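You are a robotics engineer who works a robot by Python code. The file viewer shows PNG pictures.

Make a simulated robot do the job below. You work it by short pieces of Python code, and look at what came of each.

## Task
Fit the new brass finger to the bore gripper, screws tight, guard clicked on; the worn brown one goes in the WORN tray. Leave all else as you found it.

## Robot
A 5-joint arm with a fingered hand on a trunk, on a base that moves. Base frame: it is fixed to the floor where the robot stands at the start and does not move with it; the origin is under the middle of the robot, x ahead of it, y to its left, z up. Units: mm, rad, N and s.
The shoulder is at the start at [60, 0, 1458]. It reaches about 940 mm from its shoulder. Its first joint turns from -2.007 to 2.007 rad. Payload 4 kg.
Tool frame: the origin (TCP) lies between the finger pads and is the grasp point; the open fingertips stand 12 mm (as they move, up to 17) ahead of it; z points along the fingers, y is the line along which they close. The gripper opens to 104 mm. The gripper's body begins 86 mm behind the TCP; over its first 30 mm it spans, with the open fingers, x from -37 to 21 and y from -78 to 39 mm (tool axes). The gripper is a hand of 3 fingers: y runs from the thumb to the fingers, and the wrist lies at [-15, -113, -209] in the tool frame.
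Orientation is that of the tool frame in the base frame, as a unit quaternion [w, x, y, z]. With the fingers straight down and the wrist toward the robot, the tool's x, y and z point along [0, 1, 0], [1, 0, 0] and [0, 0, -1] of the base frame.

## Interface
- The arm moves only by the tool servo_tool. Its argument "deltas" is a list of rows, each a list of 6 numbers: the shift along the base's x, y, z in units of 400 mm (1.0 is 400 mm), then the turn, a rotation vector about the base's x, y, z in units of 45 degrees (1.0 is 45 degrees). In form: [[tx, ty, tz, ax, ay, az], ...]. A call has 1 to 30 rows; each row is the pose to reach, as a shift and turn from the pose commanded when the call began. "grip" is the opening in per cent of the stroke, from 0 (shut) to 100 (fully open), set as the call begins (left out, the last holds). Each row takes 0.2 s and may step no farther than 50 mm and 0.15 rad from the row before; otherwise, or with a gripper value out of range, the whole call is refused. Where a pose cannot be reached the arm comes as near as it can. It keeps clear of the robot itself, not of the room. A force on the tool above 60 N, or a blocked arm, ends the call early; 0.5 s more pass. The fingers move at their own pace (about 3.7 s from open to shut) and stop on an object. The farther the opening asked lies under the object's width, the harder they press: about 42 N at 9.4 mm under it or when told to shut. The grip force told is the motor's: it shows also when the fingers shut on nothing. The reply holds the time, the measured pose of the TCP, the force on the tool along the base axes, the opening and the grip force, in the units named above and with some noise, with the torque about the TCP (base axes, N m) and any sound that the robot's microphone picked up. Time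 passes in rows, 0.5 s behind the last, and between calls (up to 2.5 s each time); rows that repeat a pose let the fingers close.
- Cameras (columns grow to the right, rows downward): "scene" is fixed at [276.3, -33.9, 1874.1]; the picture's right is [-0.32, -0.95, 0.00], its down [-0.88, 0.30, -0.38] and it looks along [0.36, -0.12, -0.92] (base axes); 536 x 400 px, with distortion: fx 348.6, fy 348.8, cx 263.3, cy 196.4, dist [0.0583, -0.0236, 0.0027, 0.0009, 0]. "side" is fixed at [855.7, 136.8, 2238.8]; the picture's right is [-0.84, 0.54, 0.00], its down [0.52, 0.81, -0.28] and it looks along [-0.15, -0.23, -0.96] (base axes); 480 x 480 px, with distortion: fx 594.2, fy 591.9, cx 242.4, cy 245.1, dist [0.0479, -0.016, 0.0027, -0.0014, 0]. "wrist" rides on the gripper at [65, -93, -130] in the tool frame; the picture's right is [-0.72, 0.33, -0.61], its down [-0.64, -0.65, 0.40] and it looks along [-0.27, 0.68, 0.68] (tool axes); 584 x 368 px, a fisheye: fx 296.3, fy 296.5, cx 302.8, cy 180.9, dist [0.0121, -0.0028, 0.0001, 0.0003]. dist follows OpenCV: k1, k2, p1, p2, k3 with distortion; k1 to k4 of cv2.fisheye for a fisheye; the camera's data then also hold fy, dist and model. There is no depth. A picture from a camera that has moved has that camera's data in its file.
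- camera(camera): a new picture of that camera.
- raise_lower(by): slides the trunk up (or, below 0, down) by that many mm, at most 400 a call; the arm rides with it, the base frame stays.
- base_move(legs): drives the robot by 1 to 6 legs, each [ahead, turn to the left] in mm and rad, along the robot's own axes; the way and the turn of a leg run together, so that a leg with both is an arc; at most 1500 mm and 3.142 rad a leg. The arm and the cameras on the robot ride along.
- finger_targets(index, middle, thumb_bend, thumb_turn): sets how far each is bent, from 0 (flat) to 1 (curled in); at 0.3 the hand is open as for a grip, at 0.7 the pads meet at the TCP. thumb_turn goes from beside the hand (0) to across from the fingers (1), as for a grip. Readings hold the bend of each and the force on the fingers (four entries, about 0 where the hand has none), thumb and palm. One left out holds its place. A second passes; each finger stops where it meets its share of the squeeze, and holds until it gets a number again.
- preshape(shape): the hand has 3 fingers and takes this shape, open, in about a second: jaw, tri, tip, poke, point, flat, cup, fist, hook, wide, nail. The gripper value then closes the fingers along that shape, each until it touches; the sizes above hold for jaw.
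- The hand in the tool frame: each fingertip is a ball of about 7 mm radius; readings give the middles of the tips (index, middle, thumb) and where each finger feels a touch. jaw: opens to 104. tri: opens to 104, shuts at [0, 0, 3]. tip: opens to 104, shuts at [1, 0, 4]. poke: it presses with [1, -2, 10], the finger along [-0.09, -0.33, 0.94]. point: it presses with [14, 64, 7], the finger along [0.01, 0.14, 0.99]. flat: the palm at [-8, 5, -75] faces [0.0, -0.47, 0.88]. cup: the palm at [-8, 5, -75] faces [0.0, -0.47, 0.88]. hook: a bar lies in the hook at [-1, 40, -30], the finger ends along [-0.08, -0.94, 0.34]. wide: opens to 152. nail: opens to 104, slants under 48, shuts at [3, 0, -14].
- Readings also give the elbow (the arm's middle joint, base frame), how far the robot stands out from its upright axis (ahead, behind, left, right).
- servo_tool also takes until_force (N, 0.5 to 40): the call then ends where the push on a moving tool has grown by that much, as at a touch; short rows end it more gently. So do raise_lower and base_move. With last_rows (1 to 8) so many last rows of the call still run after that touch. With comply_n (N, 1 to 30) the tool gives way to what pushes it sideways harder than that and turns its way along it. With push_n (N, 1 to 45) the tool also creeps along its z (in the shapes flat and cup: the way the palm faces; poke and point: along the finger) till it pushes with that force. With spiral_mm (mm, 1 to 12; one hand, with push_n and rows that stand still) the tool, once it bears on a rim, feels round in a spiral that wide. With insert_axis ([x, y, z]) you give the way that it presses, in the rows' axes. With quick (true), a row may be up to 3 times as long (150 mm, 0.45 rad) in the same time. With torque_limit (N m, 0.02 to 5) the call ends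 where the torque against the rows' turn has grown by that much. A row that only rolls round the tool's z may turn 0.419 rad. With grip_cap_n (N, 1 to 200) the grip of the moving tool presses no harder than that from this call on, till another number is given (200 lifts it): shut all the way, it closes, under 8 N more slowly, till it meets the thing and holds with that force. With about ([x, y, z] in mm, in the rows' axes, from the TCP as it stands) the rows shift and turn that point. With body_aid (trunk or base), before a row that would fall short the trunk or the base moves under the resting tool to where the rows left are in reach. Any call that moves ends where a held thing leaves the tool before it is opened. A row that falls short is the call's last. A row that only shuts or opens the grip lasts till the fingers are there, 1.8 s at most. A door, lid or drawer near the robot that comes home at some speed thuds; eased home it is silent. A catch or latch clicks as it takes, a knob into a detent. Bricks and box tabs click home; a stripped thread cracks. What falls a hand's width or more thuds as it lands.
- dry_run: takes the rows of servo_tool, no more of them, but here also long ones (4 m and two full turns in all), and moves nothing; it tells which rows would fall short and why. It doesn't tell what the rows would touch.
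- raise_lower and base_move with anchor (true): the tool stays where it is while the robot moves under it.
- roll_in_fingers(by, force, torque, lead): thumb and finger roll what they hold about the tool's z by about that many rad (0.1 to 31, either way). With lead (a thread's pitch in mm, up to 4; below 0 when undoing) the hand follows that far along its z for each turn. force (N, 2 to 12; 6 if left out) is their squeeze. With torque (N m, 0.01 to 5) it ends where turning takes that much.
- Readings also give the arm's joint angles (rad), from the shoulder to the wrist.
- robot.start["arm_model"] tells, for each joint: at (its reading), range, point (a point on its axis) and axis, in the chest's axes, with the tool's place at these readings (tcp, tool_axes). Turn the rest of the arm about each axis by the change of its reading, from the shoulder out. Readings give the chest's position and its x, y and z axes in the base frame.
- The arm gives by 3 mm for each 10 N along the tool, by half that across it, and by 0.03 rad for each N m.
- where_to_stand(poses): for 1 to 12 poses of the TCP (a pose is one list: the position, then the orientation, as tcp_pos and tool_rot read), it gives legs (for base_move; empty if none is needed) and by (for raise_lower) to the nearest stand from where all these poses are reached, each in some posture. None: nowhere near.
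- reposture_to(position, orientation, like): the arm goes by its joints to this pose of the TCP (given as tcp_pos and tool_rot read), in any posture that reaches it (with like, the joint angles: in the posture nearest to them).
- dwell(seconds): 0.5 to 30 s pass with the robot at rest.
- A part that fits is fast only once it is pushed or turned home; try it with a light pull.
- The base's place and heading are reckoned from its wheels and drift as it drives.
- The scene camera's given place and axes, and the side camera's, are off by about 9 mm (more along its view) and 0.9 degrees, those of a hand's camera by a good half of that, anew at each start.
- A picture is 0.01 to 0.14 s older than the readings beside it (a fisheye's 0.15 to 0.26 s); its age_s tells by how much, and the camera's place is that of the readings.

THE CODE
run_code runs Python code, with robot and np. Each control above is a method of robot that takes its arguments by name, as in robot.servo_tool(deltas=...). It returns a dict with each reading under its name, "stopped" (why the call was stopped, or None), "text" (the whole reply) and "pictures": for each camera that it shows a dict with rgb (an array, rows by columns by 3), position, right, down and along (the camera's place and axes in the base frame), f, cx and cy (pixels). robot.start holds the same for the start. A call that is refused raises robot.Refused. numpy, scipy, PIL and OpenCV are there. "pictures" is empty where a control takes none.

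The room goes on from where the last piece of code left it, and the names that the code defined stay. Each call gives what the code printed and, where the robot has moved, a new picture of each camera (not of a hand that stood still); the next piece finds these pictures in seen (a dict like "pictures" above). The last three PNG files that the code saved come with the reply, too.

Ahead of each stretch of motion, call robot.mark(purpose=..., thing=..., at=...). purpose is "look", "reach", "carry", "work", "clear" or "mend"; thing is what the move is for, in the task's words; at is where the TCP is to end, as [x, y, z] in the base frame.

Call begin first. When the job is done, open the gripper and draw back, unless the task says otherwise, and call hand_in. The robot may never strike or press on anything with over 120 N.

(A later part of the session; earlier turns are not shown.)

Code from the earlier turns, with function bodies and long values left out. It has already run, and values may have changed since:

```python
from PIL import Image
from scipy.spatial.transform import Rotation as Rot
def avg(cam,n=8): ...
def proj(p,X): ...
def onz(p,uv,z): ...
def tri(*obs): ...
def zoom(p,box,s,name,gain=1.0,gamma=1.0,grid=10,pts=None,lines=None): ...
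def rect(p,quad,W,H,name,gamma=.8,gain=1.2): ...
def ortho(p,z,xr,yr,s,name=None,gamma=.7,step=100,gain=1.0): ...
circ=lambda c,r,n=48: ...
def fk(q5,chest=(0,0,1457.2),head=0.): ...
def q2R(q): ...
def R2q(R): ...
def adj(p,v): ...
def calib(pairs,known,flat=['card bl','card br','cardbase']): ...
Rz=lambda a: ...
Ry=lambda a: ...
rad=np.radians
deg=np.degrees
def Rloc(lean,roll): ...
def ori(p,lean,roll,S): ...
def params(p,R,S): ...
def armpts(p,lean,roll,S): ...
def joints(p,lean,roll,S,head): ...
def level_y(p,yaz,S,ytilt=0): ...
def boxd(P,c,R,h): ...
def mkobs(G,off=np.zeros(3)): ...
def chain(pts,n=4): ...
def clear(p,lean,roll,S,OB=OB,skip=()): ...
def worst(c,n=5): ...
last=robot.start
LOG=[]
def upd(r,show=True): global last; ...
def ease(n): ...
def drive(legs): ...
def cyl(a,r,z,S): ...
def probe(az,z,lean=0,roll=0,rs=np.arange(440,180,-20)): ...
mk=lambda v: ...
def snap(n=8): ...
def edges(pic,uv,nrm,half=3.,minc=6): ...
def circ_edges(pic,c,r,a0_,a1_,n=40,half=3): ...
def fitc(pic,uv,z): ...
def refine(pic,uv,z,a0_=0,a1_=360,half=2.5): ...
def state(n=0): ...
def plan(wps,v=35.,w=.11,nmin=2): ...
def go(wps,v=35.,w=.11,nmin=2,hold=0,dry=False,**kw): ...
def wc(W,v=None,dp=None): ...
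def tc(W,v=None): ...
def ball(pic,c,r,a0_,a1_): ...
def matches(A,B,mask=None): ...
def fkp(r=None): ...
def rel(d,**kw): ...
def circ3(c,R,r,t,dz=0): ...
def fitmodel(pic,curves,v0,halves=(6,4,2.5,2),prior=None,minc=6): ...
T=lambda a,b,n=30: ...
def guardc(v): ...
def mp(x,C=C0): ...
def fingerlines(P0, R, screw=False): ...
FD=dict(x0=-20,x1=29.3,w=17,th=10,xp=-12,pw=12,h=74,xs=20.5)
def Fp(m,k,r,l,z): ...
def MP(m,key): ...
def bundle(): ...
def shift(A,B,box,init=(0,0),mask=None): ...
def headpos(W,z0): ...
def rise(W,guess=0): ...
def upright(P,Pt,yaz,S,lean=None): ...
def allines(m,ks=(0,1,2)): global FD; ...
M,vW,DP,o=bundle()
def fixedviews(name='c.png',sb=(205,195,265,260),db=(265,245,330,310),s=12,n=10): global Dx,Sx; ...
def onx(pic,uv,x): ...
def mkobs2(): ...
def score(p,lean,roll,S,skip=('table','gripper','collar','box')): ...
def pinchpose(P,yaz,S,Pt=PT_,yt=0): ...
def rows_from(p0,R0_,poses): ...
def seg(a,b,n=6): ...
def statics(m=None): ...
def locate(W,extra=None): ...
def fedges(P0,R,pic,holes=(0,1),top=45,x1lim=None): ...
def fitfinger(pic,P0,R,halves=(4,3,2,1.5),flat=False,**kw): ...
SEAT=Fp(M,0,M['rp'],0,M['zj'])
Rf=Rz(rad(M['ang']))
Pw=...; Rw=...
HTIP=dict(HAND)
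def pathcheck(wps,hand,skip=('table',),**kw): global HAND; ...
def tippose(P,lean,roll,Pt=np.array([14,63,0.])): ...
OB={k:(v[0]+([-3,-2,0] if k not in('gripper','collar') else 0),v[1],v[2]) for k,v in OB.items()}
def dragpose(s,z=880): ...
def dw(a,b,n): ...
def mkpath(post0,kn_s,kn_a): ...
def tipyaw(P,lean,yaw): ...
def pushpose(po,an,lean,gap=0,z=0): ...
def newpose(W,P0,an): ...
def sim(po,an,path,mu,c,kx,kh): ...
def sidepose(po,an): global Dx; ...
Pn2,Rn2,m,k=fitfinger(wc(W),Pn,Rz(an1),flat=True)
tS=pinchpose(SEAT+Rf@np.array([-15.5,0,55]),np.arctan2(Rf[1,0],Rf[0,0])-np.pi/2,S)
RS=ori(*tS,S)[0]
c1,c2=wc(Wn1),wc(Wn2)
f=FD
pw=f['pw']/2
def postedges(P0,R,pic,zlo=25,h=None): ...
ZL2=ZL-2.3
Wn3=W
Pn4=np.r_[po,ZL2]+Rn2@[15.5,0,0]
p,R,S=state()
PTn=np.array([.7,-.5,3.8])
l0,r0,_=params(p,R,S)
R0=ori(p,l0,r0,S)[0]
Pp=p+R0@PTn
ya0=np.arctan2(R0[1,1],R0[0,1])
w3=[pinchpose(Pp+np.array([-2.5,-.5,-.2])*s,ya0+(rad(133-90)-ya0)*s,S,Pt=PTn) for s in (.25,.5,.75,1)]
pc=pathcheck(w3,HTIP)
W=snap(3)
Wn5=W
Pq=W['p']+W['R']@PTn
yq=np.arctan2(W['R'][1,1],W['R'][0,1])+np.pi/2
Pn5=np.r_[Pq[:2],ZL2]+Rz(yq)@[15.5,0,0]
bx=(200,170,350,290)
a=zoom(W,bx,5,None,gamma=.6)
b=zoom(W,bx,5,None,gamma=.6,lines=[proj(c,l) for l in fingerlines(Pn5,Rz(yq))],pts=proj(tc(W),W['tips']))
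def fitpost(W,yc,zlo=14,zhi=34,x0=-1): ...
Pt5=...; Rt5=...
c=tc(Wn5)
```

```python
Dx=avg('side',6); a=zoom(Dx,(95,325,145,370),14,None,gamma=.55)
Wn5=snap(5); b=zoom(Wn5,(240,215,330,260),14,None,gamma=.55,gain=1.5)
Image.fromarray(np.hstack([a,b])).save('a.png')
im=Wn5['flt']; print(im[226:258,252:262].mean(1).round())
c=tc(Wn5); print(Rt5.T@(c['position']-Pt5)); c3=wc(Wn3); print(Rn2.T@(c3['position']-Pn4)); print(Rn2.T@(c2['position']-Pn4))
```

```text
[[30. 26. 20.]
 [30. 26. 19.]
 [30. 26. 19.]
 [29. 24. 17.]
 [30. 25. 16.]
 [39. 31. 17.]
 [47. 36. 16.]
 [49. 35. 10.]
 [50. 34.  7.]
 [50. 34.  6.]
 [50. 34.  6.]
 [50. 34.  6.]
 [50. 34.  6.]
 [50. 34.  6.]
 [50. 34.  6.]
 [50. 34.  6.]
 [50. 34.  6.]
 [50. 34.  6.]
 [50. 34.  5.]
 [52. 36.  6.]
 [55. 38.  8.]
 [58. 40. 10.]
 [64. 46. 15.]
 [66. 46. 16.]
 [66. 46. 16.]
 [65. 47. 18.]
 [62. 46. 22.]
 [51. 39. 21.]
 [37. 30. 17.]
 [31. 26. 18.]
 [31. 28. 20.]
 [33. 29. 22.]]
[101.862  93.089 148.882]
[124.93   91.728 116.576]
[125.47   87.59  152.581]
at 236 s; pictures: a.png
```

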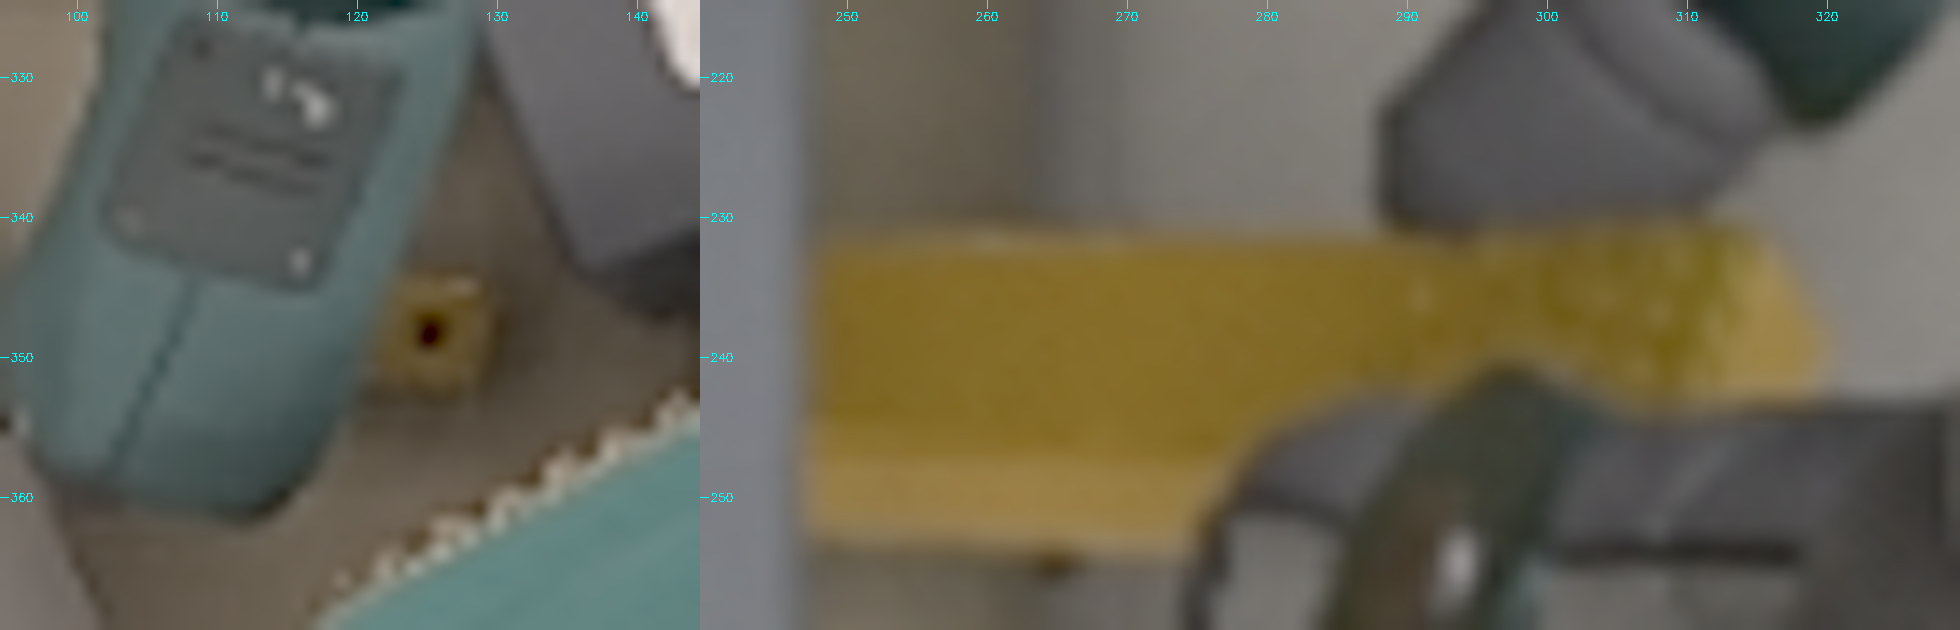

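```python
upd(robot.servo_tool(deltas=[[0]*6],grip=0,grip_cap_n=28))
if last['width']>5.5:
    r=rel([-1,0,8],v=4)
W=snap(3); Wn6=W
a=zoom(Wn5,(215,205,335,275),7,None,gamma=.55,gain=1.3); b=zoom(W,(215,205,335,275),7,None,gamma=.55,gain=1.3)
Dx=avg('side',4); d=zoom(Dx,(105,330,140,365),14,None,gamma=.55)
Image.fromarray(np.hstack([a,b,d])).save('a.png')
```

```text
time_s: 236.9 | tcp_pos: [1025.2, -142.3, 917.1] | wrist_force: [0.8, 0.1, 1.1] | torque: [-0.01, -0.01, 0.0] | width: 5.9 | grip_force: 27.8 | shape: tip | bend: [0.68, 1.0, 0.67, 1.0] | finger forces: [25.3, 0.0, 0.0, 0.1, 25.0, 0.0] | fingertips: [[1.0, 9.3, 4.5], [-9.2, -2.8, -57.7], [-0.5, -10.7, 3.3]] | joint angles: [0.042, 1.517, 0.0, 1.281, 0.0, -0.394, -0.581]
   >> None ['mean force: [-0.02, 0.44, 0.68]', 'touch: [[0.6, 5.2, 3.8], -, [-0.3, -7.7, 3.0]]', "joints allow a turn about the tool's z of: [0.0, 0.0]"]
time_s: 237.9 | tcp_pos: [1026.2, -143.3, 925.7] | wrist_force: [0.2, -0.2, -2.2] | torque: [-0.01, 0.0, -0.03] | width: 4.4 | grip_force: 28.2 | shape: tip | bend: [0.68, 1.0, 0.67, 1.0] | finger forces: [25.9, 0.0, 0.0, 0.0, 25.9, 0.1] | fingertips: [[1.0, 9.3, 4.5], [-8.1, -3.1, -59.3], [0.8, -10.8, 3.3]] | joint angles: [0.044, 1.492, 0.0, 1.309, 0.0, -0.398, -0.583]
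   >> None ['touch: [[1.0, 5.1, 4.4], -, [1.1, -6.9, 2.8]]', "joints allow a turn about the tool's z of: [0.0, 0.0]"]
at 238 s; pictures: scene, wrist, side
```

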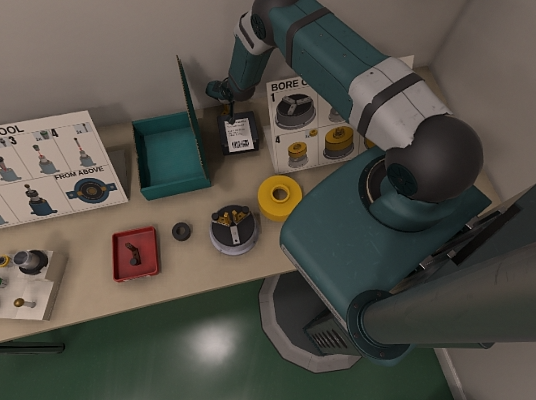

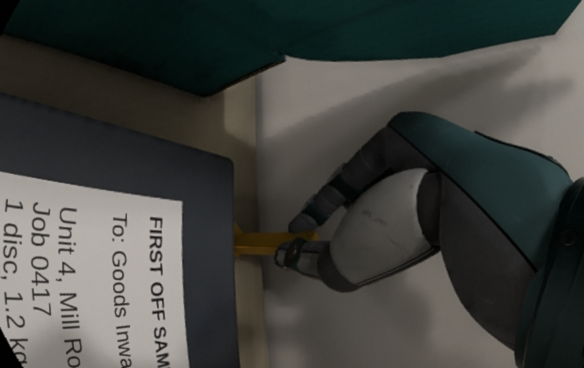

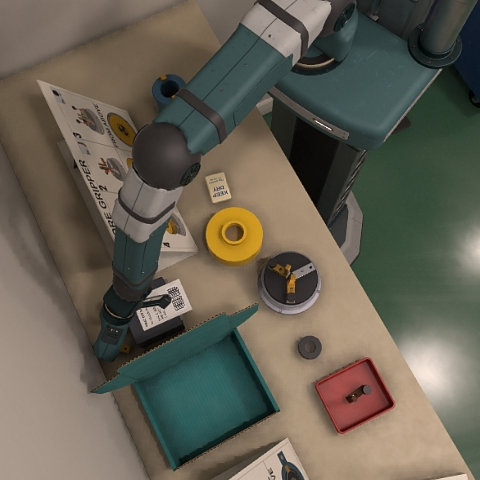

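```python
W=snap(3); Wn6b=W
a=zoom(Wn5,(225,205,335,275),7,None,gamma=.55,gain=1.3); b=zoom(Wn6,(225,205,335,275),7,None,gamma=.55,gain=1.3); b2=zoom(W,(225,205,335,275),7,None,gamma=.55,gain=1.3,lines=[proj(tc(W),l) for l in fingerlines(Pt5,Rt5)])
d=zoom(Dx,(95,330,150,365),14,None,gamma=.55)
Image.fromarray(np.vstack([np.hstack([a,b]),np.hstack([d,b2])])).save('b.png')
```

```text
at 238 s; pictures: b.png
```

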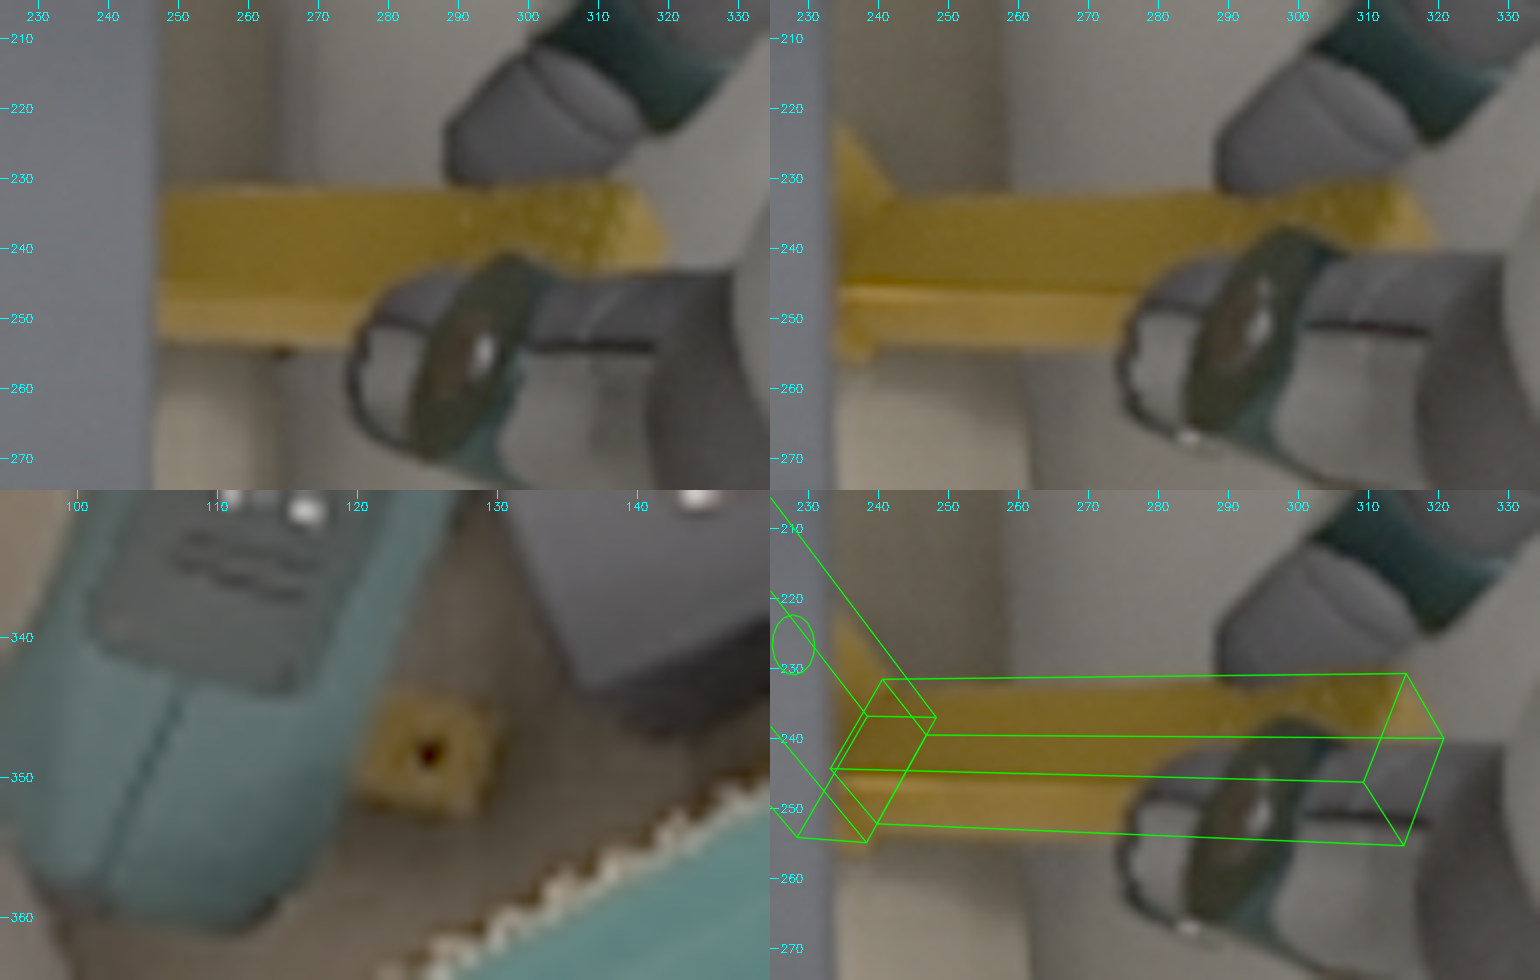

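```python
def partsph(P,R):
    pts=[(x,y,4.7,4.8) for x in (-15,-5,5,15,24) for y in(-3.3,3.3)]+[(-15.5,0,z,6.5) for z in (15,25,35,45)]
    return np.array([[*(P+R@np.array(q[:3])),q[3]] for q in pts])
HP={k:v.copy() for k,v in HTIP.items()}
HP['index'][:,1]-=np.linspace(0,8,len(HP['index'])); HP['thumb'][:,1]+=np.linspace(0,8,len(HP['thumb']))
HP['part']=partsph(Pt5,Rt5)
p,R,S=state(); l0,r0,_=params(p,R,S)
w4=[(p+[-3,1,60],l0,r0),(p+[-8,2,95],l0,r0),(p+[-35,0,115],l0,r0),((860,-158,1045),l0,r0),((730,-150,1060),.085,-.57),((650,-115,1072),.08,-.56),((590,-85,1072),.08,-.56),((570,-58,1050),.08,-.56),((575,-49,1025),.08,-.56)]
print(pathcheck(w4,HP))
HAND=HP; _,_,poses,Q=plan(w4,v=25,w=.08)
for q in Q:
    c=clear(q[:3],q[3],q[4],S,OB,('table',))[0]; Rq=ori(q[:3],q[3],q[4],S)[0]; print(q[:3].round(),(q[:3]+Rq@Pt5).round(),worst(c,3))
print(OB['gripper'],OB['collar'])
print([MP(M,('head',i)).round(1) for i in range(3)])
go(w4,dry=True)
```

```text
[(('part', 'collar'), 1, [575.0, -49.0, 1025.0]), (('part', 'gripper'), 11, [575.0, -49.0, 1025.0]), (('middle', 'wall'), 11, [1026.0, -143.0, 931.0]), (('index', 'collar'), 16, [575.0, -49.0, 1025.0]), (('index', 'wall'), 16, [1026.0, -143.0, 931.0]), (('thumb', 'collar'), 16, [575.0, -49.0, 1025.0])]
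[1026. -143.  939.] [1014. -132.  883.] [(('middle', 'wall'), 12), (('index', 'wall'), 17), (('palm', 'wall'), 19)]
[1025. -143.  956.] [1013. -132.  899.] [(('middle', 'wall'), 13), (('index', 'wall'), 18), (('palm', 'wall'), 20)]
[1024. -142.  975.] [1012. -132.  918.] [(('middle', 'wall'), 14), (('index', 'wall'), 19), (('palm', 'wall'), 21)]
[1022. -142.  996.] [1010. -131.  940.] [(('middle', 'wall'), 16), (('index', 'wall'), 21), (('part', 'printer'), 22)]
[1018. -141. 1019.] [1007. -131.  963.] [(('middle', 'wall'), 19), (('index', 'wall'), 24), (('palm', 'wall'), 26)]
[ 999. -143. 1035.] [ 988. -132.  978.] [(('middle', 'wall'), 38), (('palm', 'ears'), 41), (('part', 'printer'), 42)]
[ 975. -145. 1041.] [ 963. -135.  985.] [(('palm', 'ears'), 46), (('part', 'printer'), 47), (('part', 'label'), 48)]
[ 947. -148. 1042.] [ 936. -138.  986.] [(('part', 'label'), 47), (('part', 'printer'), 48), (('palm', 'ears'), 51)]
[ 919. -151. 1043.] [ 907. -141.  987.] [(('part', 'label'), 47), (('part', 'printer'), 49), (('palm', 'ears'), 55)]
[ 889. -155. 1044.] [ 877. -145.  988.] [(('part', 'label'), 48), (('part', 'printer'), 50), (('palm', 'ears'), 60)]
[ 859. -158. 1045.] [ 847. -148.  989.] [(('part', 'label'), 49), (('part', 'printer'), 51), (('thumb', 'card'), 61)]
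[ 829. -156. 1049.] [ 816. -147.  992.] [(('part', 'label'), 53), (('part', 'printer'), 56), (('palm', 'ears'), 66)]
[ 798. -154. 1052.] [ 785. -145.  996.] [(('part', 'label'), 59), (('palm', 'ears'), 67), (('palm', 'lid'), 68)]
[ 767. -152. 1056.] [ 754. -144.  999.] [(('palm', 'ears'), 68), (('index', 'ears'), 70), (('palm', 'lid'), 72)]
[ 737. -150. 1059.] [ 723. -142. 1003.] [(('part', 'gripper'), 64), (('palm', 'ears'), 69), (('index', 'ears'), 70)]
[ 710. -141. 1063.] [ 695. -134. 1007.] [(('part', 'gripper'), 54), (('index', 'ears'), 62), (('palm', 'ears'), 65)]
[ 683. -130. 1067.] [ 668. -123. 1011.] [(('part', 'collar'), 47), (('index', 'ears'), 53), (('part', 'gripper'), 55)]
[ 658. -119. 1071.] [ 642. -113. 1015.] [(('part', 'collar'), 33), (('part', 'gripper'), 57), (('index', 'ears'), 58)]
[ 634. -107. 1072.] [ 618. -103. 1016.] [(('part', 'collar'), 28), (('part', 'gripper'), 58), (('index', 'collar'), 70)]
[ 612.  -96. 1072.] [ 596.  -94. 1016.] [(('part', 'collar'), 23), (('part', 'gripper'), 58), (('index', 'collar'), 64)]
[ 593.  -86. 1072.] [ 576.  -85. 1016.] [(('part', 'collar'), 20), (('part', 'gripper'), 58), (('index', 'collar'), 63)]
[ 581.  -73. 1062.] [ 564.  -73. 1006.] [(('part', 'collar'), 6), (('part', 'gripper'), 48), (('index', 'collar'), 52)]
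[ 572.  -60. 1052.] [555. -61. 996.] [(('part', 'collar'), 7), (('part', 'gripper'), 37), (('index', 'collar'), 43)]
[ 572.  -54. 1038.] [556. -54. 982.] [(('part', 'collar'), 4), (('part', 'gripper'), 23), (('index', 'collar'), 29)]
[ 575.  -49. 1025.] [558. -50. 969.] [(('part', 'collar'), 1), (('part', 'gripper'), 11), (('index', 'collar'), 16)]
(array([601.5, -51. , 910. ]), array([[1., 0., 0.],
       [0., 1., 0.],
       [0., 0., 1.]]), array([60., 60., 47.])) (array([601.5, -51. , 975. ]), array([[1., 0., 0.],
       [0., 1., 0.],
       [0., 0., 1.]]), array([19., 19., 24.]))
[array([551.8, -47.3, 956.7]), array([622.9, -96.4, 956.7]), array([629.9, -10.3, 956.7])]
DRY 18 would fall short: row 13, 14, 15, 16, 17 (row 13: joint 3 at its end (1 is at the shoulder); short by 30.0 mm and 0.087 rad; another posture of the arm reaches the last pose; with body_aid the robot looks for a place from which the rows are in reach)
at 238 s; pictures: scene, wrist, side
```

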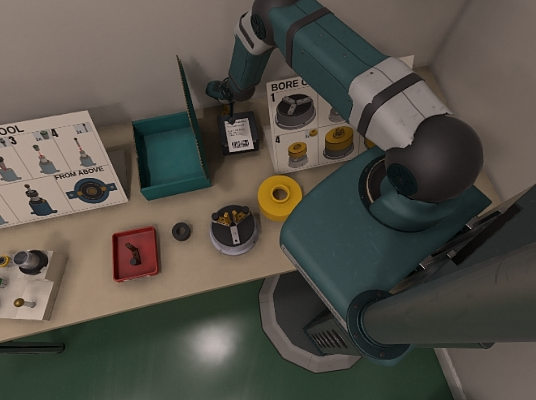

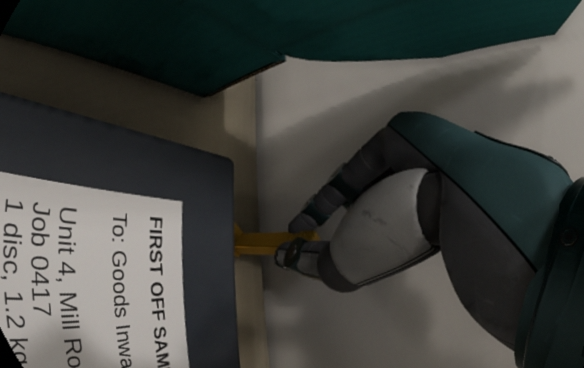

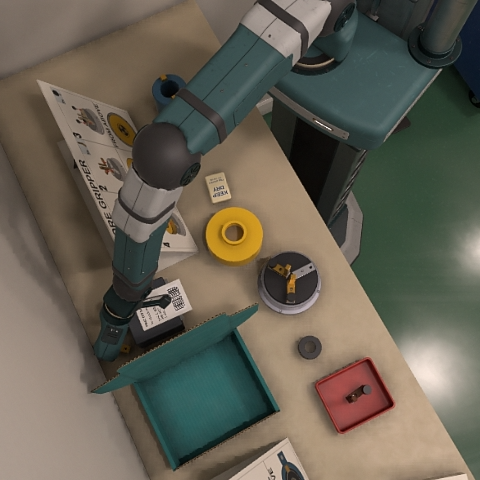

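```python
jm=robot.start['arm_model']; print(jm if len(str(jm))<2500 else str(jm)[:2500])
for i in (38,40,41,71):
    l=LOG[i]; pp=np.array(l['tcp_pos']); RR=q2R(l['tool_rot']); ll,rr,_=params(pp,RR,S); print(pp,l['joint angles'],armpts(pp,ll,rr,S)[-1],ll,rr)
for q in [(660,-125,1040),(600,-100,1030),(580,-88,1025),(570,-75,1022),(572,-50,1020),(600,-10,1040),(574,-20,1030),(620,-40,1068),(600,-30,1066)]:
    print(q,armpts(np.array(q,float),.08,-.56,S)[-1].round(1))
```

```text
{'at': [1.19346, 1.21143, 0.0, 2.53125, 0.0, -1.24669, 0.00559], 'range': [[-1.95477, 1.95477], [-0.31416, 2.70526], [0.0, 0.0], [0.03491, 2.56563], [0.0, 0.0], [-2.00713, 2.00713], [-3.00197, 3.00197]], 'point': [[60.0, 0.1, -99.9], [60.0, 0.1, 0.1], [95.1, -88.5, 35.9], [181.9, -307.5, 84.5], [169.6, -276.5, -30.3], [119.4, -149.7, -229.2], [134.9, -188.9, -285.1]], 'axis': [[0.0, -0.0001, -1.0], [0.9296, 0.3685, 0.0], [0.0, 0.0, 0.0], [0.9296, 0.3685, 0.0], [0.0, 0.0, 0.0], [0.9296, 0.3685, 0.0], [0.2218, -0.5595, -0.7986]], 'slides': [False, False, False, False, False, False, False], 'tcp': [175.4, -249.6, -438.3], 'tool_axes': [[0.9312, 0.3644, 0.0033], [0.3644, -0.9313, 0.0], [0.0031, 0.0012, -1.0]]}
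[586.3 -49.1 993.3] [-0.712, 1.281, 0.0, 2.395, 0.0, -1.258, -0.553] 324.4367235558668 0.07566806165445861 -0.5532673755147244
[ 586.   -50.8 1010.5] [-0.712, 1.222, 0.0, 2.442, 0.0, -1.244, -0.553] 309.71879679488706 0.07301106826181791 -0.5552537011244487
[ 573.7   30.3 1028.8] [-0.841, 1.093, 0.0, 2.334, 0.0, -1.007, -0.553] 341.7600016482535 0.07658293397148319 -0.5511132291355634
[1026.5 -142.8  917.5] [0.021, 1.562, 0.0, 1.34, 0.0, -0.674, -0.944] 592.1726687138903 0.2663931155855901 -0.9433338142971883
(660, -125, 1040) 281.2
(600, -100, 1030) 274.7
(580, -88, 1025) 277.7
(570, -75, 1022) 283.4
(572, -50, 1020) 298.2
(600, -10, 1040) 315.9
(574, -20, 1030) 308.2
(620, -40, 1068) 286.1
(600, -30, 1066) 285.5
at 238 s; pictures: none, as the robot has not moved
```

```python
w4=[(p+[-3,1,60],l0,r0),(p+[-8,2,92],l0,r0),(p+[-35,0,108],l0,r0),((860,-155,1040),l0,r0),((730,-135,1058),.085,-.57),((660,-85,1066),.08,-.56),((628,-35,1069),.08,-.56),((598,-10,1060),.08,-.56),((574,-18,1036),.08,-.56),((571,-36,1022),.08,-.56),((575,-48.5,1010),.08,-.56)]
print(pathcheck(w4,HP))
HAND=HP; _,_,poses,Q=plan(w4,v=18,w=.08)
for q in Q[-18:]:
    c,_,_,D=clear(q[:3],q[3],q[4],S,OB,('table',)); Rq=ori(q[:3],q[3],q[4],S)[0]; print(q[:3].round(),round(D),(q[:3]+Rq@Pt5).round(),worst(c,3))
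go(w4,dry=True)
```

```text
[(('part', 'gripper'), -4, [575.0, -48.0, 1010.0]), (('part', 'collar'), -1, [575.0, -48.0, 1010.0]), (('index', 'collar'), 2, [575.0, -48.0, 1010.0]), (('thumb', 'collar'), 3, [575.0, -48.0, 1010.0]), (('middle', 'wall'), 11, [1026.0, -143.0, 931.0]), (('index', 'wall'), 16, [1026.0, -143.0, 931.0])]
[ 760. -140. 1054.] 325 [ 746. -131.  997.] [(('palm', 'ears'), 56), (('index', 'ears'), 58), (('palm', 'lid'), 64)]
[ 739. -136. 1057.] 310 [ 724. -129. 1000.] [(('index', 'ears'), 56), (('palm', 'ears'), 56), (('part', 'gripper'), 60)]
[ 720. -128. 1059.] 300 [ 705. -121. 1003.] [(('index', 'ears'), 48), (('palm', 'ears'), 51), (('part', 'gripper'), 51)]
[ 702. -115. 1061.] 293 [ 687. -109. 1005.] [(('index', 'ears'), 36), (('palm', 'ears'), 46), (('part', 'gripper'), 49)]
[ 685. -103. 1063.] 287 [ 670.  -98. 1007.] [(('index', 'ears'), 29), (('part', 'collar'), 31), (('middle', 'ears'), 41)]
[ 669.  -91. 1065.] 283 [ 653.  -87. 1009.] [(('part', 'collar'), 15), (('index', 'ears'), 34), (('middle', 'ears'), 36)]
[ 655.  -77. 1066.] 282 [ 639.  -73. 1010.] [(('part', 'collar'), 13), (('middle', 'ears'), 38), (('index', 'ears'), 44)]
[ 644.  -61. 1067.] 285 [ 628.  -58. 1011.] [(('part', 'collar'), 13), (('middle', 'ears'), 44), (('index', 'ears'), 51)]
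[ 634.  -45. 1068.] 289 [ 618.  -43. 1012.] [(('part', 'collar'), 13), (('part', 'gripper'), 54), (('middle', 'ears'), 56)]
[ 623.  -31. 1068.] 293 [ 607.  -30. 1011.] [(('part', 'collar'), 11), (('part', 'gripper'), 53), (('thumb', 'collar'), 58)]
[ 610.  -20. 1064.] 297 [ 594.  -20. 1007.] [(('part', 'collar'), 9), (('part', 'gripper'), 49), (('thumb', 'collar'), 54)]
[ 598.  -10. 1060.] 302 [ 581.  -11. 1004.] [(('part', 'collar'), 15), (('part', 'gripper'), 46), (('thumb', 'collar'), 51)]
[ 587.  -14. 1049.] 303 [571. -14. 993.] [(('part', 'collar'), 9), (('part', 'gripper'), 35), (('thumb', 'collar'), 40)]
[ 577.  -17. 1039.] 304 [561. -18. 983.] [(('part', 'collar'), 8), (('part', 'gripper'), 25), (('thumb', 'collar'), 30)]
[ 573.  -25. 1031.] 305 [556. -26. 975.] [(('part', 'collar'), 4), (('part', 'gripper'), 17), (('thumb', 'collar'), 22)]
[ 571.  -34. 1024.] 304 [555. -35. 967.] [(('part', 'collar'), 4), (('part', 'gripper'), 9), (('thumb', 'collar'), 16)]
[ 573.  -42. 1016.] 306 [556. -43. 960.] [(('part', 'collar'), 2), (('part', 'gripper'), 2), (('index', 'collar'), 9)]
[ 575.  -48. 1010.] 308 [558. -49. 954.] [(('part', 'gripper'), -4), (('part', 'collar'), -1), (('index', 'collar'), 2)]
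DRY 19 every row is in reach
at 238 s; pictures: scene, wrist, side
```

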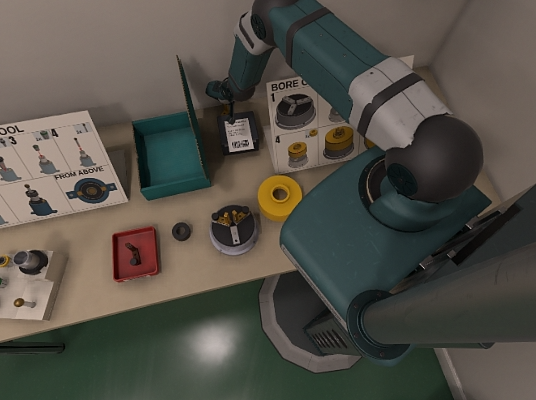

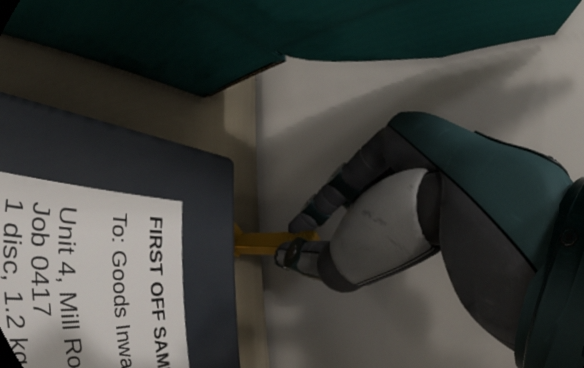

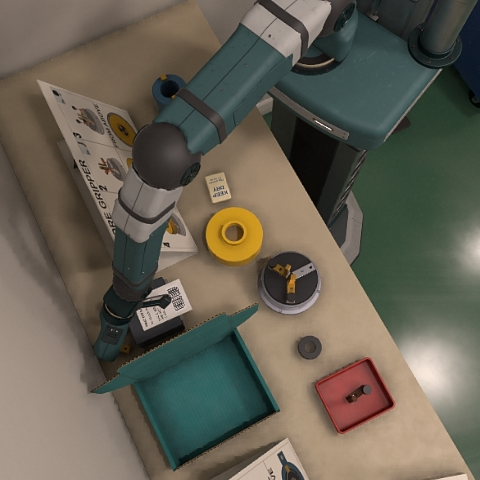

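```python
for k in (1,2):
    OB['post%d'%k]=(MP(M,('ptop',k))-[0,0,33],Rz(rad(M['ang']+120*k)),np.array([4.8,5.7,33.]))
    OB['head%d'%k]=(MP(M,('head',k))-[0,0,12],Rz(rad(M['ang']+120*k)),np.array([10,10,12.]))
SK=('table','gripper','collar')
print(pathcheck(w4,HP,skip=SK))
r=go([(p+[-3,1,60],l0,r0),(p+[-8,2,88],l0,r0)],v=16,w=.08)
W=snap(3); Wn7=W; c=tc(W)
Pt7,Rt7,m,k=fitfinger(c,Pt5,Rt5,halves=(6,4,3,2,1.5),top=36); print(Pt7,m,k); print(Rt7)
print('at seat attitude',deg(Rot.from_matrix(Rf.T@RS@Rt7).as_rotvec()),'pinch in part',Rt7.T@(np.array([.8,-.9,3.7])-Pt7))
bx=(180,170,335,275)
a=zoom(W,bx,5,None,gamma=.55,gain=1.3); b=zoom(W,bx,5,None,gamma=.55,gain=1.3,lines=[proj(c,l) for l in fingerlines(Pt7,Rt7)])
Image.fromarray(np.hstack([a,b])).save('d.png')
```

```text
[(('part', 'post2'), 10, [614.0, -23.0, 1065.0]), (('middle', 'wall'), 11, [1026.0, -143.0, 931.0]), (('part', 'post1'), 13, [651.0, -71.0, 1067.0]), (('index', 'wall'), 16, [1026.0, -143.0, 931.0]), (('thumb', 'post1'), 18, [575.0, -48.0, 1010.0]), (('palm', 'wall'), 18, [1026.0, -143.0, 931.0])]
time_s: 239.8 | tcp_pos: [1015.0, -141.3, 1014.4] | wrist_force: [-0.3, 0.0, -1.1] | torque: [0.03, -0.01, 0.02] | width: 4.4 | grip_force: 27.8 | shape: tip | bend: [0.68, 1.0, 0.67, 1.0] | finger forces: [26.0, 0.0, 0.1, 0.1, 25.8, 0.0] | fingertips: [[1.0, 9.3, 4.5], [-8.1, -3.1, -59.3], [0.8, -10.8, 3.3]] | joint angles: [0.035, 1.234, 0.0, 1.56, 0.0, -0.386, -0.578]
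   >> None ['touch: [[0.8, 5.3, 4.3], -, [2.0, -7.3, 2.9]]', "joints allow a turn about the tool's z of: [0.0, 0.0]"]
[34.925 -2.172 48.312] 0.15910002922674069 82
[[ 0.916 -0.036 -0.4  ]
 [-0.033 -0.999  0.016]
 [-0.4   -0.001 -0.917]]
at seat attitude [ 0.847 -2.931  1.91 ] pinch in part [-13.458   0.023  54.546]
at 240 s; pictures: scene, wrist, side, d.png
```

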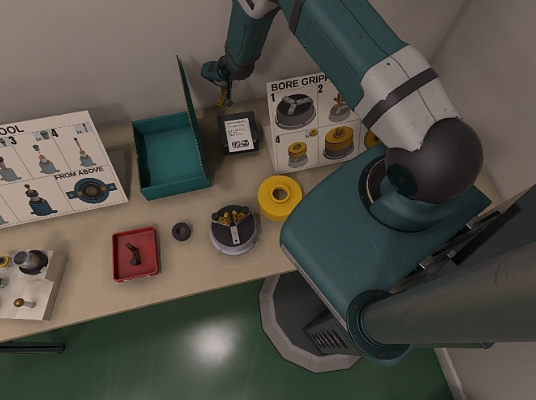

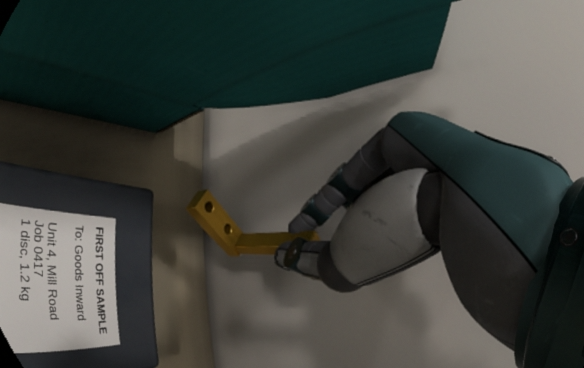

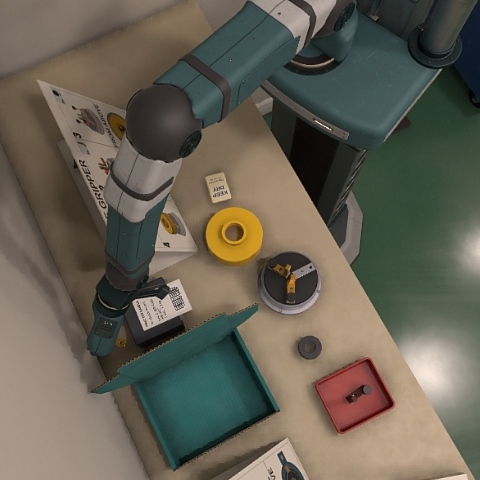

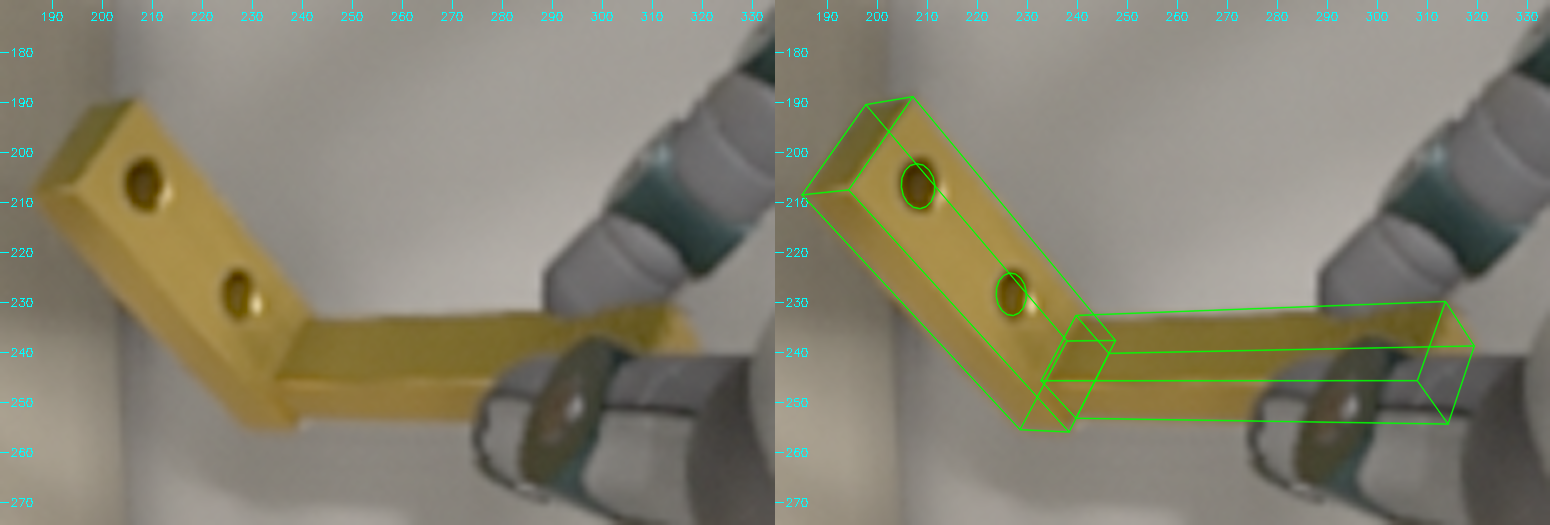

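```python
HP['part']=partsph(Pt7,Rt7)
p,R,S=state()
w5=[((990,-143,1030),l0,r0),((860,-155,1040),l0,r0),((730,-135,1058),.085,-.57),((660,-85,1066),.08,-.56),((628,-33,1070),.08,-.56),((598,-10,1062),.08,-.56),((574,-18,1038),.075,-.54),((571,-36,1022),.07,-.53),((579,-48.8,1004),.07,-.53)]
print(pathcheck(w5,HP,skip=SK))
r=go(w5,v=28,w=.08)
W=snap(3); Wn8=W; c=tc(W)
Pt8,Rt8,m,k=fitfinger(c,Pt7,Rt7,halves=(4,3,2,1.5),top=36); print(Pt8,m,k)
dp,m,k=locate(W); print(dp,m,k)
Pwld=W['p']+dp[3:]+W['R']@Pt8; Rwld=W['R']@Rt8
print('part rel. seat',Rf.T@(Pwld-SEAT),deg(Rot.from_matrix(Rf.T@Rwld).as_rotvec()),'pinch in part',Rt8.T@(np.array([.8,-.9,3.7])-Pt8))
bx=(160,165,335,295); cw=wc(W,dp=dp)
a=zoom(W,bx,5,None,gamma=.55,gain=1.3); b=zoom(W,bx,5,None,gamma=.55,gain=1.3,lines=[proj(c,l) for l in fingerlines(Pt8,Rt8)]+[proj(cw,l) for l in statics()],pts=proj(cw,np.array([SEAT,SEAT+[0,0,7],SEAT+Rf@[FD['xs'],0,0]])))
Image.fromarray(np.hstack([a,b])).save('e.png')
```

```text
[(('part', 'post2'), 11, [612.0, -21.0, 1066.0]), (('part', 'post1'), 12, [652.0, -71.0, 1067.0]), (('thumb', 'post1'), 13, [579.0, -49.0, 1004.0]), (('index', 'post2'), 14, [579.0, -49.0, 1004.0]), (('thumb', 'post2'), 22, [579.0, -49.0, 1004.0]), (('index', 'post1'), 23, [579.0, -49.0, 1004.0])]
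time_s: 244.4 | tcp_pos: [579.6, -47.7, 1003.3] | wrist_force: [0.1, -0.3, -1.3] | torque: [0.01, -0.04, -0.01] | width: 4.4 | grip_force: 27.5 | shape: tip | bend: [0.68, 1.0, 0.67, 1.0] | finger forces: [26.0, 0.0, 0.0, 0.1, 25.9, 0.1] | fingertips: [[1.0, 9.3, 4.5], [-8.1, -3.1, -59.3], [0.5, -11.0, 3.6]] | joint angles: [-0.728, 1.244, 0.0, 2.426, 0.0, -1.246, -0.532]
   >> None ['touch: [[0.5, 5.5, 3.5], -, [1.7, -6.7, 3.0]]', "joints allow a turn about the tool's z of: [0.0, 0.0]"]
[34.98  -1.944 47.359] 0.1246250726859969 84
[0.    0.    0.    1.095 0.837 0.347] 0.2638570773427339 35
part rel. seat [ 9.248 -0.814 16.08 ] [ 0.243 -2.792 -0.54 ] pinch in part [-15.083  -0.98   53.358]
at 244 s; pictures: scene, wrist, side, e.png
```

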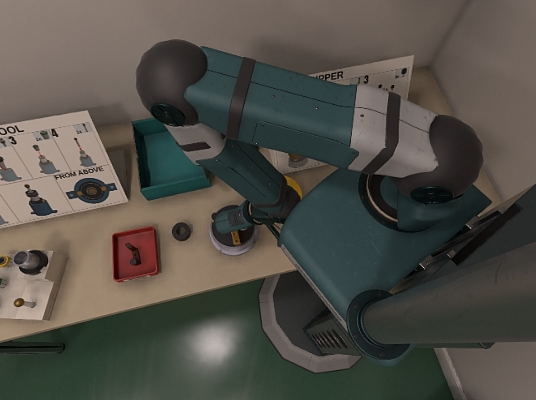

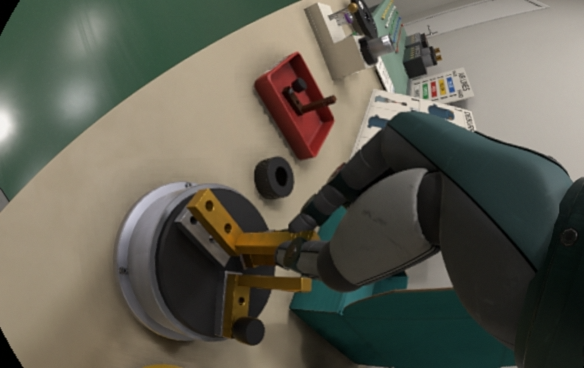

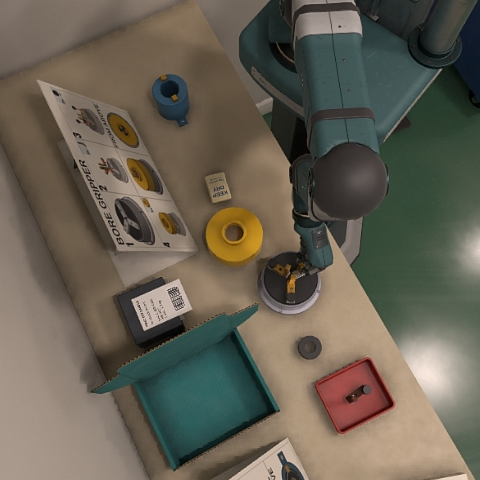

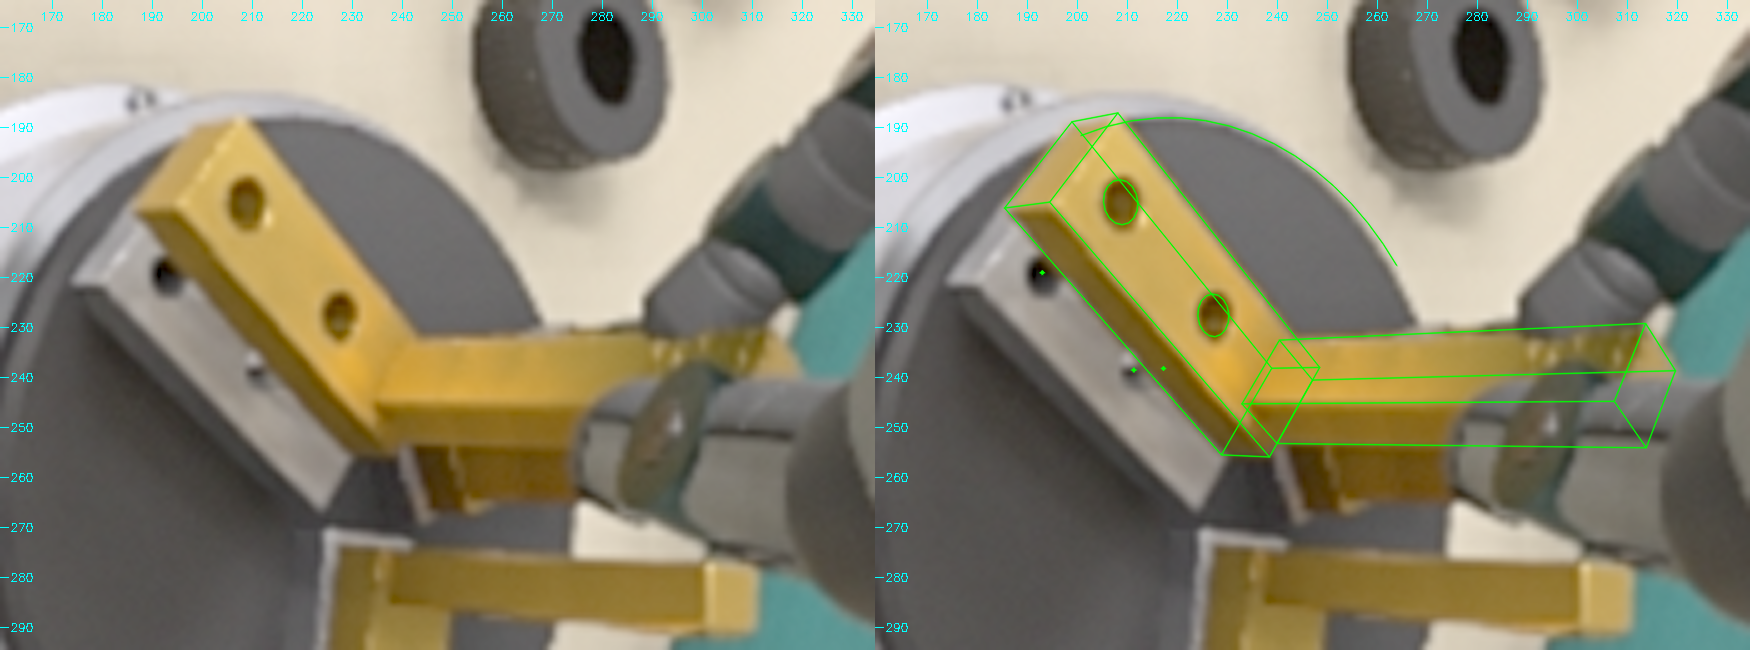

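```python
def fitheld(W,P0,R0,yc=-.85):
    c=tc(W); mk=lambda v:(P0+v[:3],Rot.from_rotvec(v[3:]).as_matrix()@R0)
    def pr(v):
        P,R=mk(v); return np.r_[3*(R.T@(np.array([.9,yc,3.6])-P))[1],v[3:]*2]
    v,m,k=fitmodel(c,lambda v:fedges(*mk(v),c,top=36),np.zeros(6),halves=(4,3,2,1.5),prior=pr,minc=4)
    return (*mk(v),m,k)
def relseat(W,P0,R0,name='e.png'):
    Pt,Rt,m,k=fitheld(W,P0,R0); dp,m2,k2=locate(W)
    Pwld=W['p']+dp[3:]+W['R']@Pt; Rwld=W['R']@Rt; d=Rf.T@(Pwld-SEAT)
    print(Pt,round(m,2),k,'dp',dp[3:],round(m2,2),k2,'\nrel. seat',d,deg(Rot.from_matrix(Rf.T@Rwld).as_rotvec()),'pinch in part',Rt.T@(np.array([.9,-.85,3.6])-Pt))
    bx=(170,165,335,295); cw=wc(W,dp=dp); c=tc(W)
    a=zoom(W,bx,5,None,gamma=.7); b=zoom(W,bx,5,None,gamma=.7,lines=[proj(cw,l) for l in fingerlines(SEAT,Rf)[:6]]+[proj(cw,l) for l in statics()],pts=proj(cw,np.array([SEAT,SEAT+[0,0,7],SEAT+Rf@[FD['xs'],0,0]])))
    Image.fromarray(np.hstack([a,b])).save(name)
    return Pt,Rt,d,dp
print(fitheld(Wn7,Pt7,Rt7)[0])
Pt8,Rt8,d,dp=relseat(Wn8,Pt7,Rt7)
mv=Rf@(np.array([0,0,10])-d); print(mv)
p,R,S=state(); l,ro,_=params(p,R,S); print(pathcheck([(p+mv,l,ro),(p+mv-[0,0,10],l,ro)],HP,skip=SK))
r=rel(mv,v=4,until_force=3)
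W=snap(3); Wn9=W
Pt9,Rt9,d,dp=relseat(W,Pt8,Rt8,'f.png')
```

```text
[34.909 -2.142 48.381]
[34.984 -1.946 47.385] 0.13 84 dp [1.095 0.837 0.347] 0.26 35 
rel. seat [ 9.243 -0.812 16.054] [ 0.323 -2.846 -0.535] pinch in part [-14.896  -0.955  53.453]
[ 9.146 -1.559 -6.054]
[(('thumb', 'post1'), 4, [589.0, -49.0, 993.0]), (('index', 'post2'), 4, [589.0, -49.0, 993.0]), (('part', 'post2'), 8, [589.0, -49.0, 993.0]), (('part', 'post1'), 8, [589.0, -49.0, 993.0]), (('middle', 'post2'), 13, [589.0, -49.0, 987.0]), (('middle', 'post1'), 14, [589.0, -49.0, 987.0])]
time_s: 245.6 | tcp_pos: [589.9, -50.7, 998.7] | wrist_force: [1.0, 0.4, -2.1] | torque: [-0.01, -0.04, 0.01] | width: 4.4 | grip_force: 28.8 | shape: tip | bend: [0.68, 1.0, 0.67, 1.0] | finger forces: [25.9, 0.0, 0.0, 0.0, 26.0, 0.0] | fingertips: [[1.0, 9.3, 4.5], [-8.1, -3.1, -59.3], [0.5, -11.0, 3.6]] | joint angles: [-0.7, 1.258, 0.0, 2.405, 0.0, -1.237, -0.536]
   >> None ['touch: [[0.6, 5.2, 4.5], -, [0.8, -6.7, 3.4]]', "joints allow a turn about the tool's z of: [0.0, 0.0]"]
[34.909 -2.99  46.636] 0.18 84 dp [ 0.31   1.114 -3.78 ] 0.31 33 
rel. seat [-0.346  1.894  8.024] [ 0.945 -3.463 -0.279] pinch in part [-14.468  -1.064  52.942]
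at 246 s; pictures: scene, wrist, side, e.png, f.png
```

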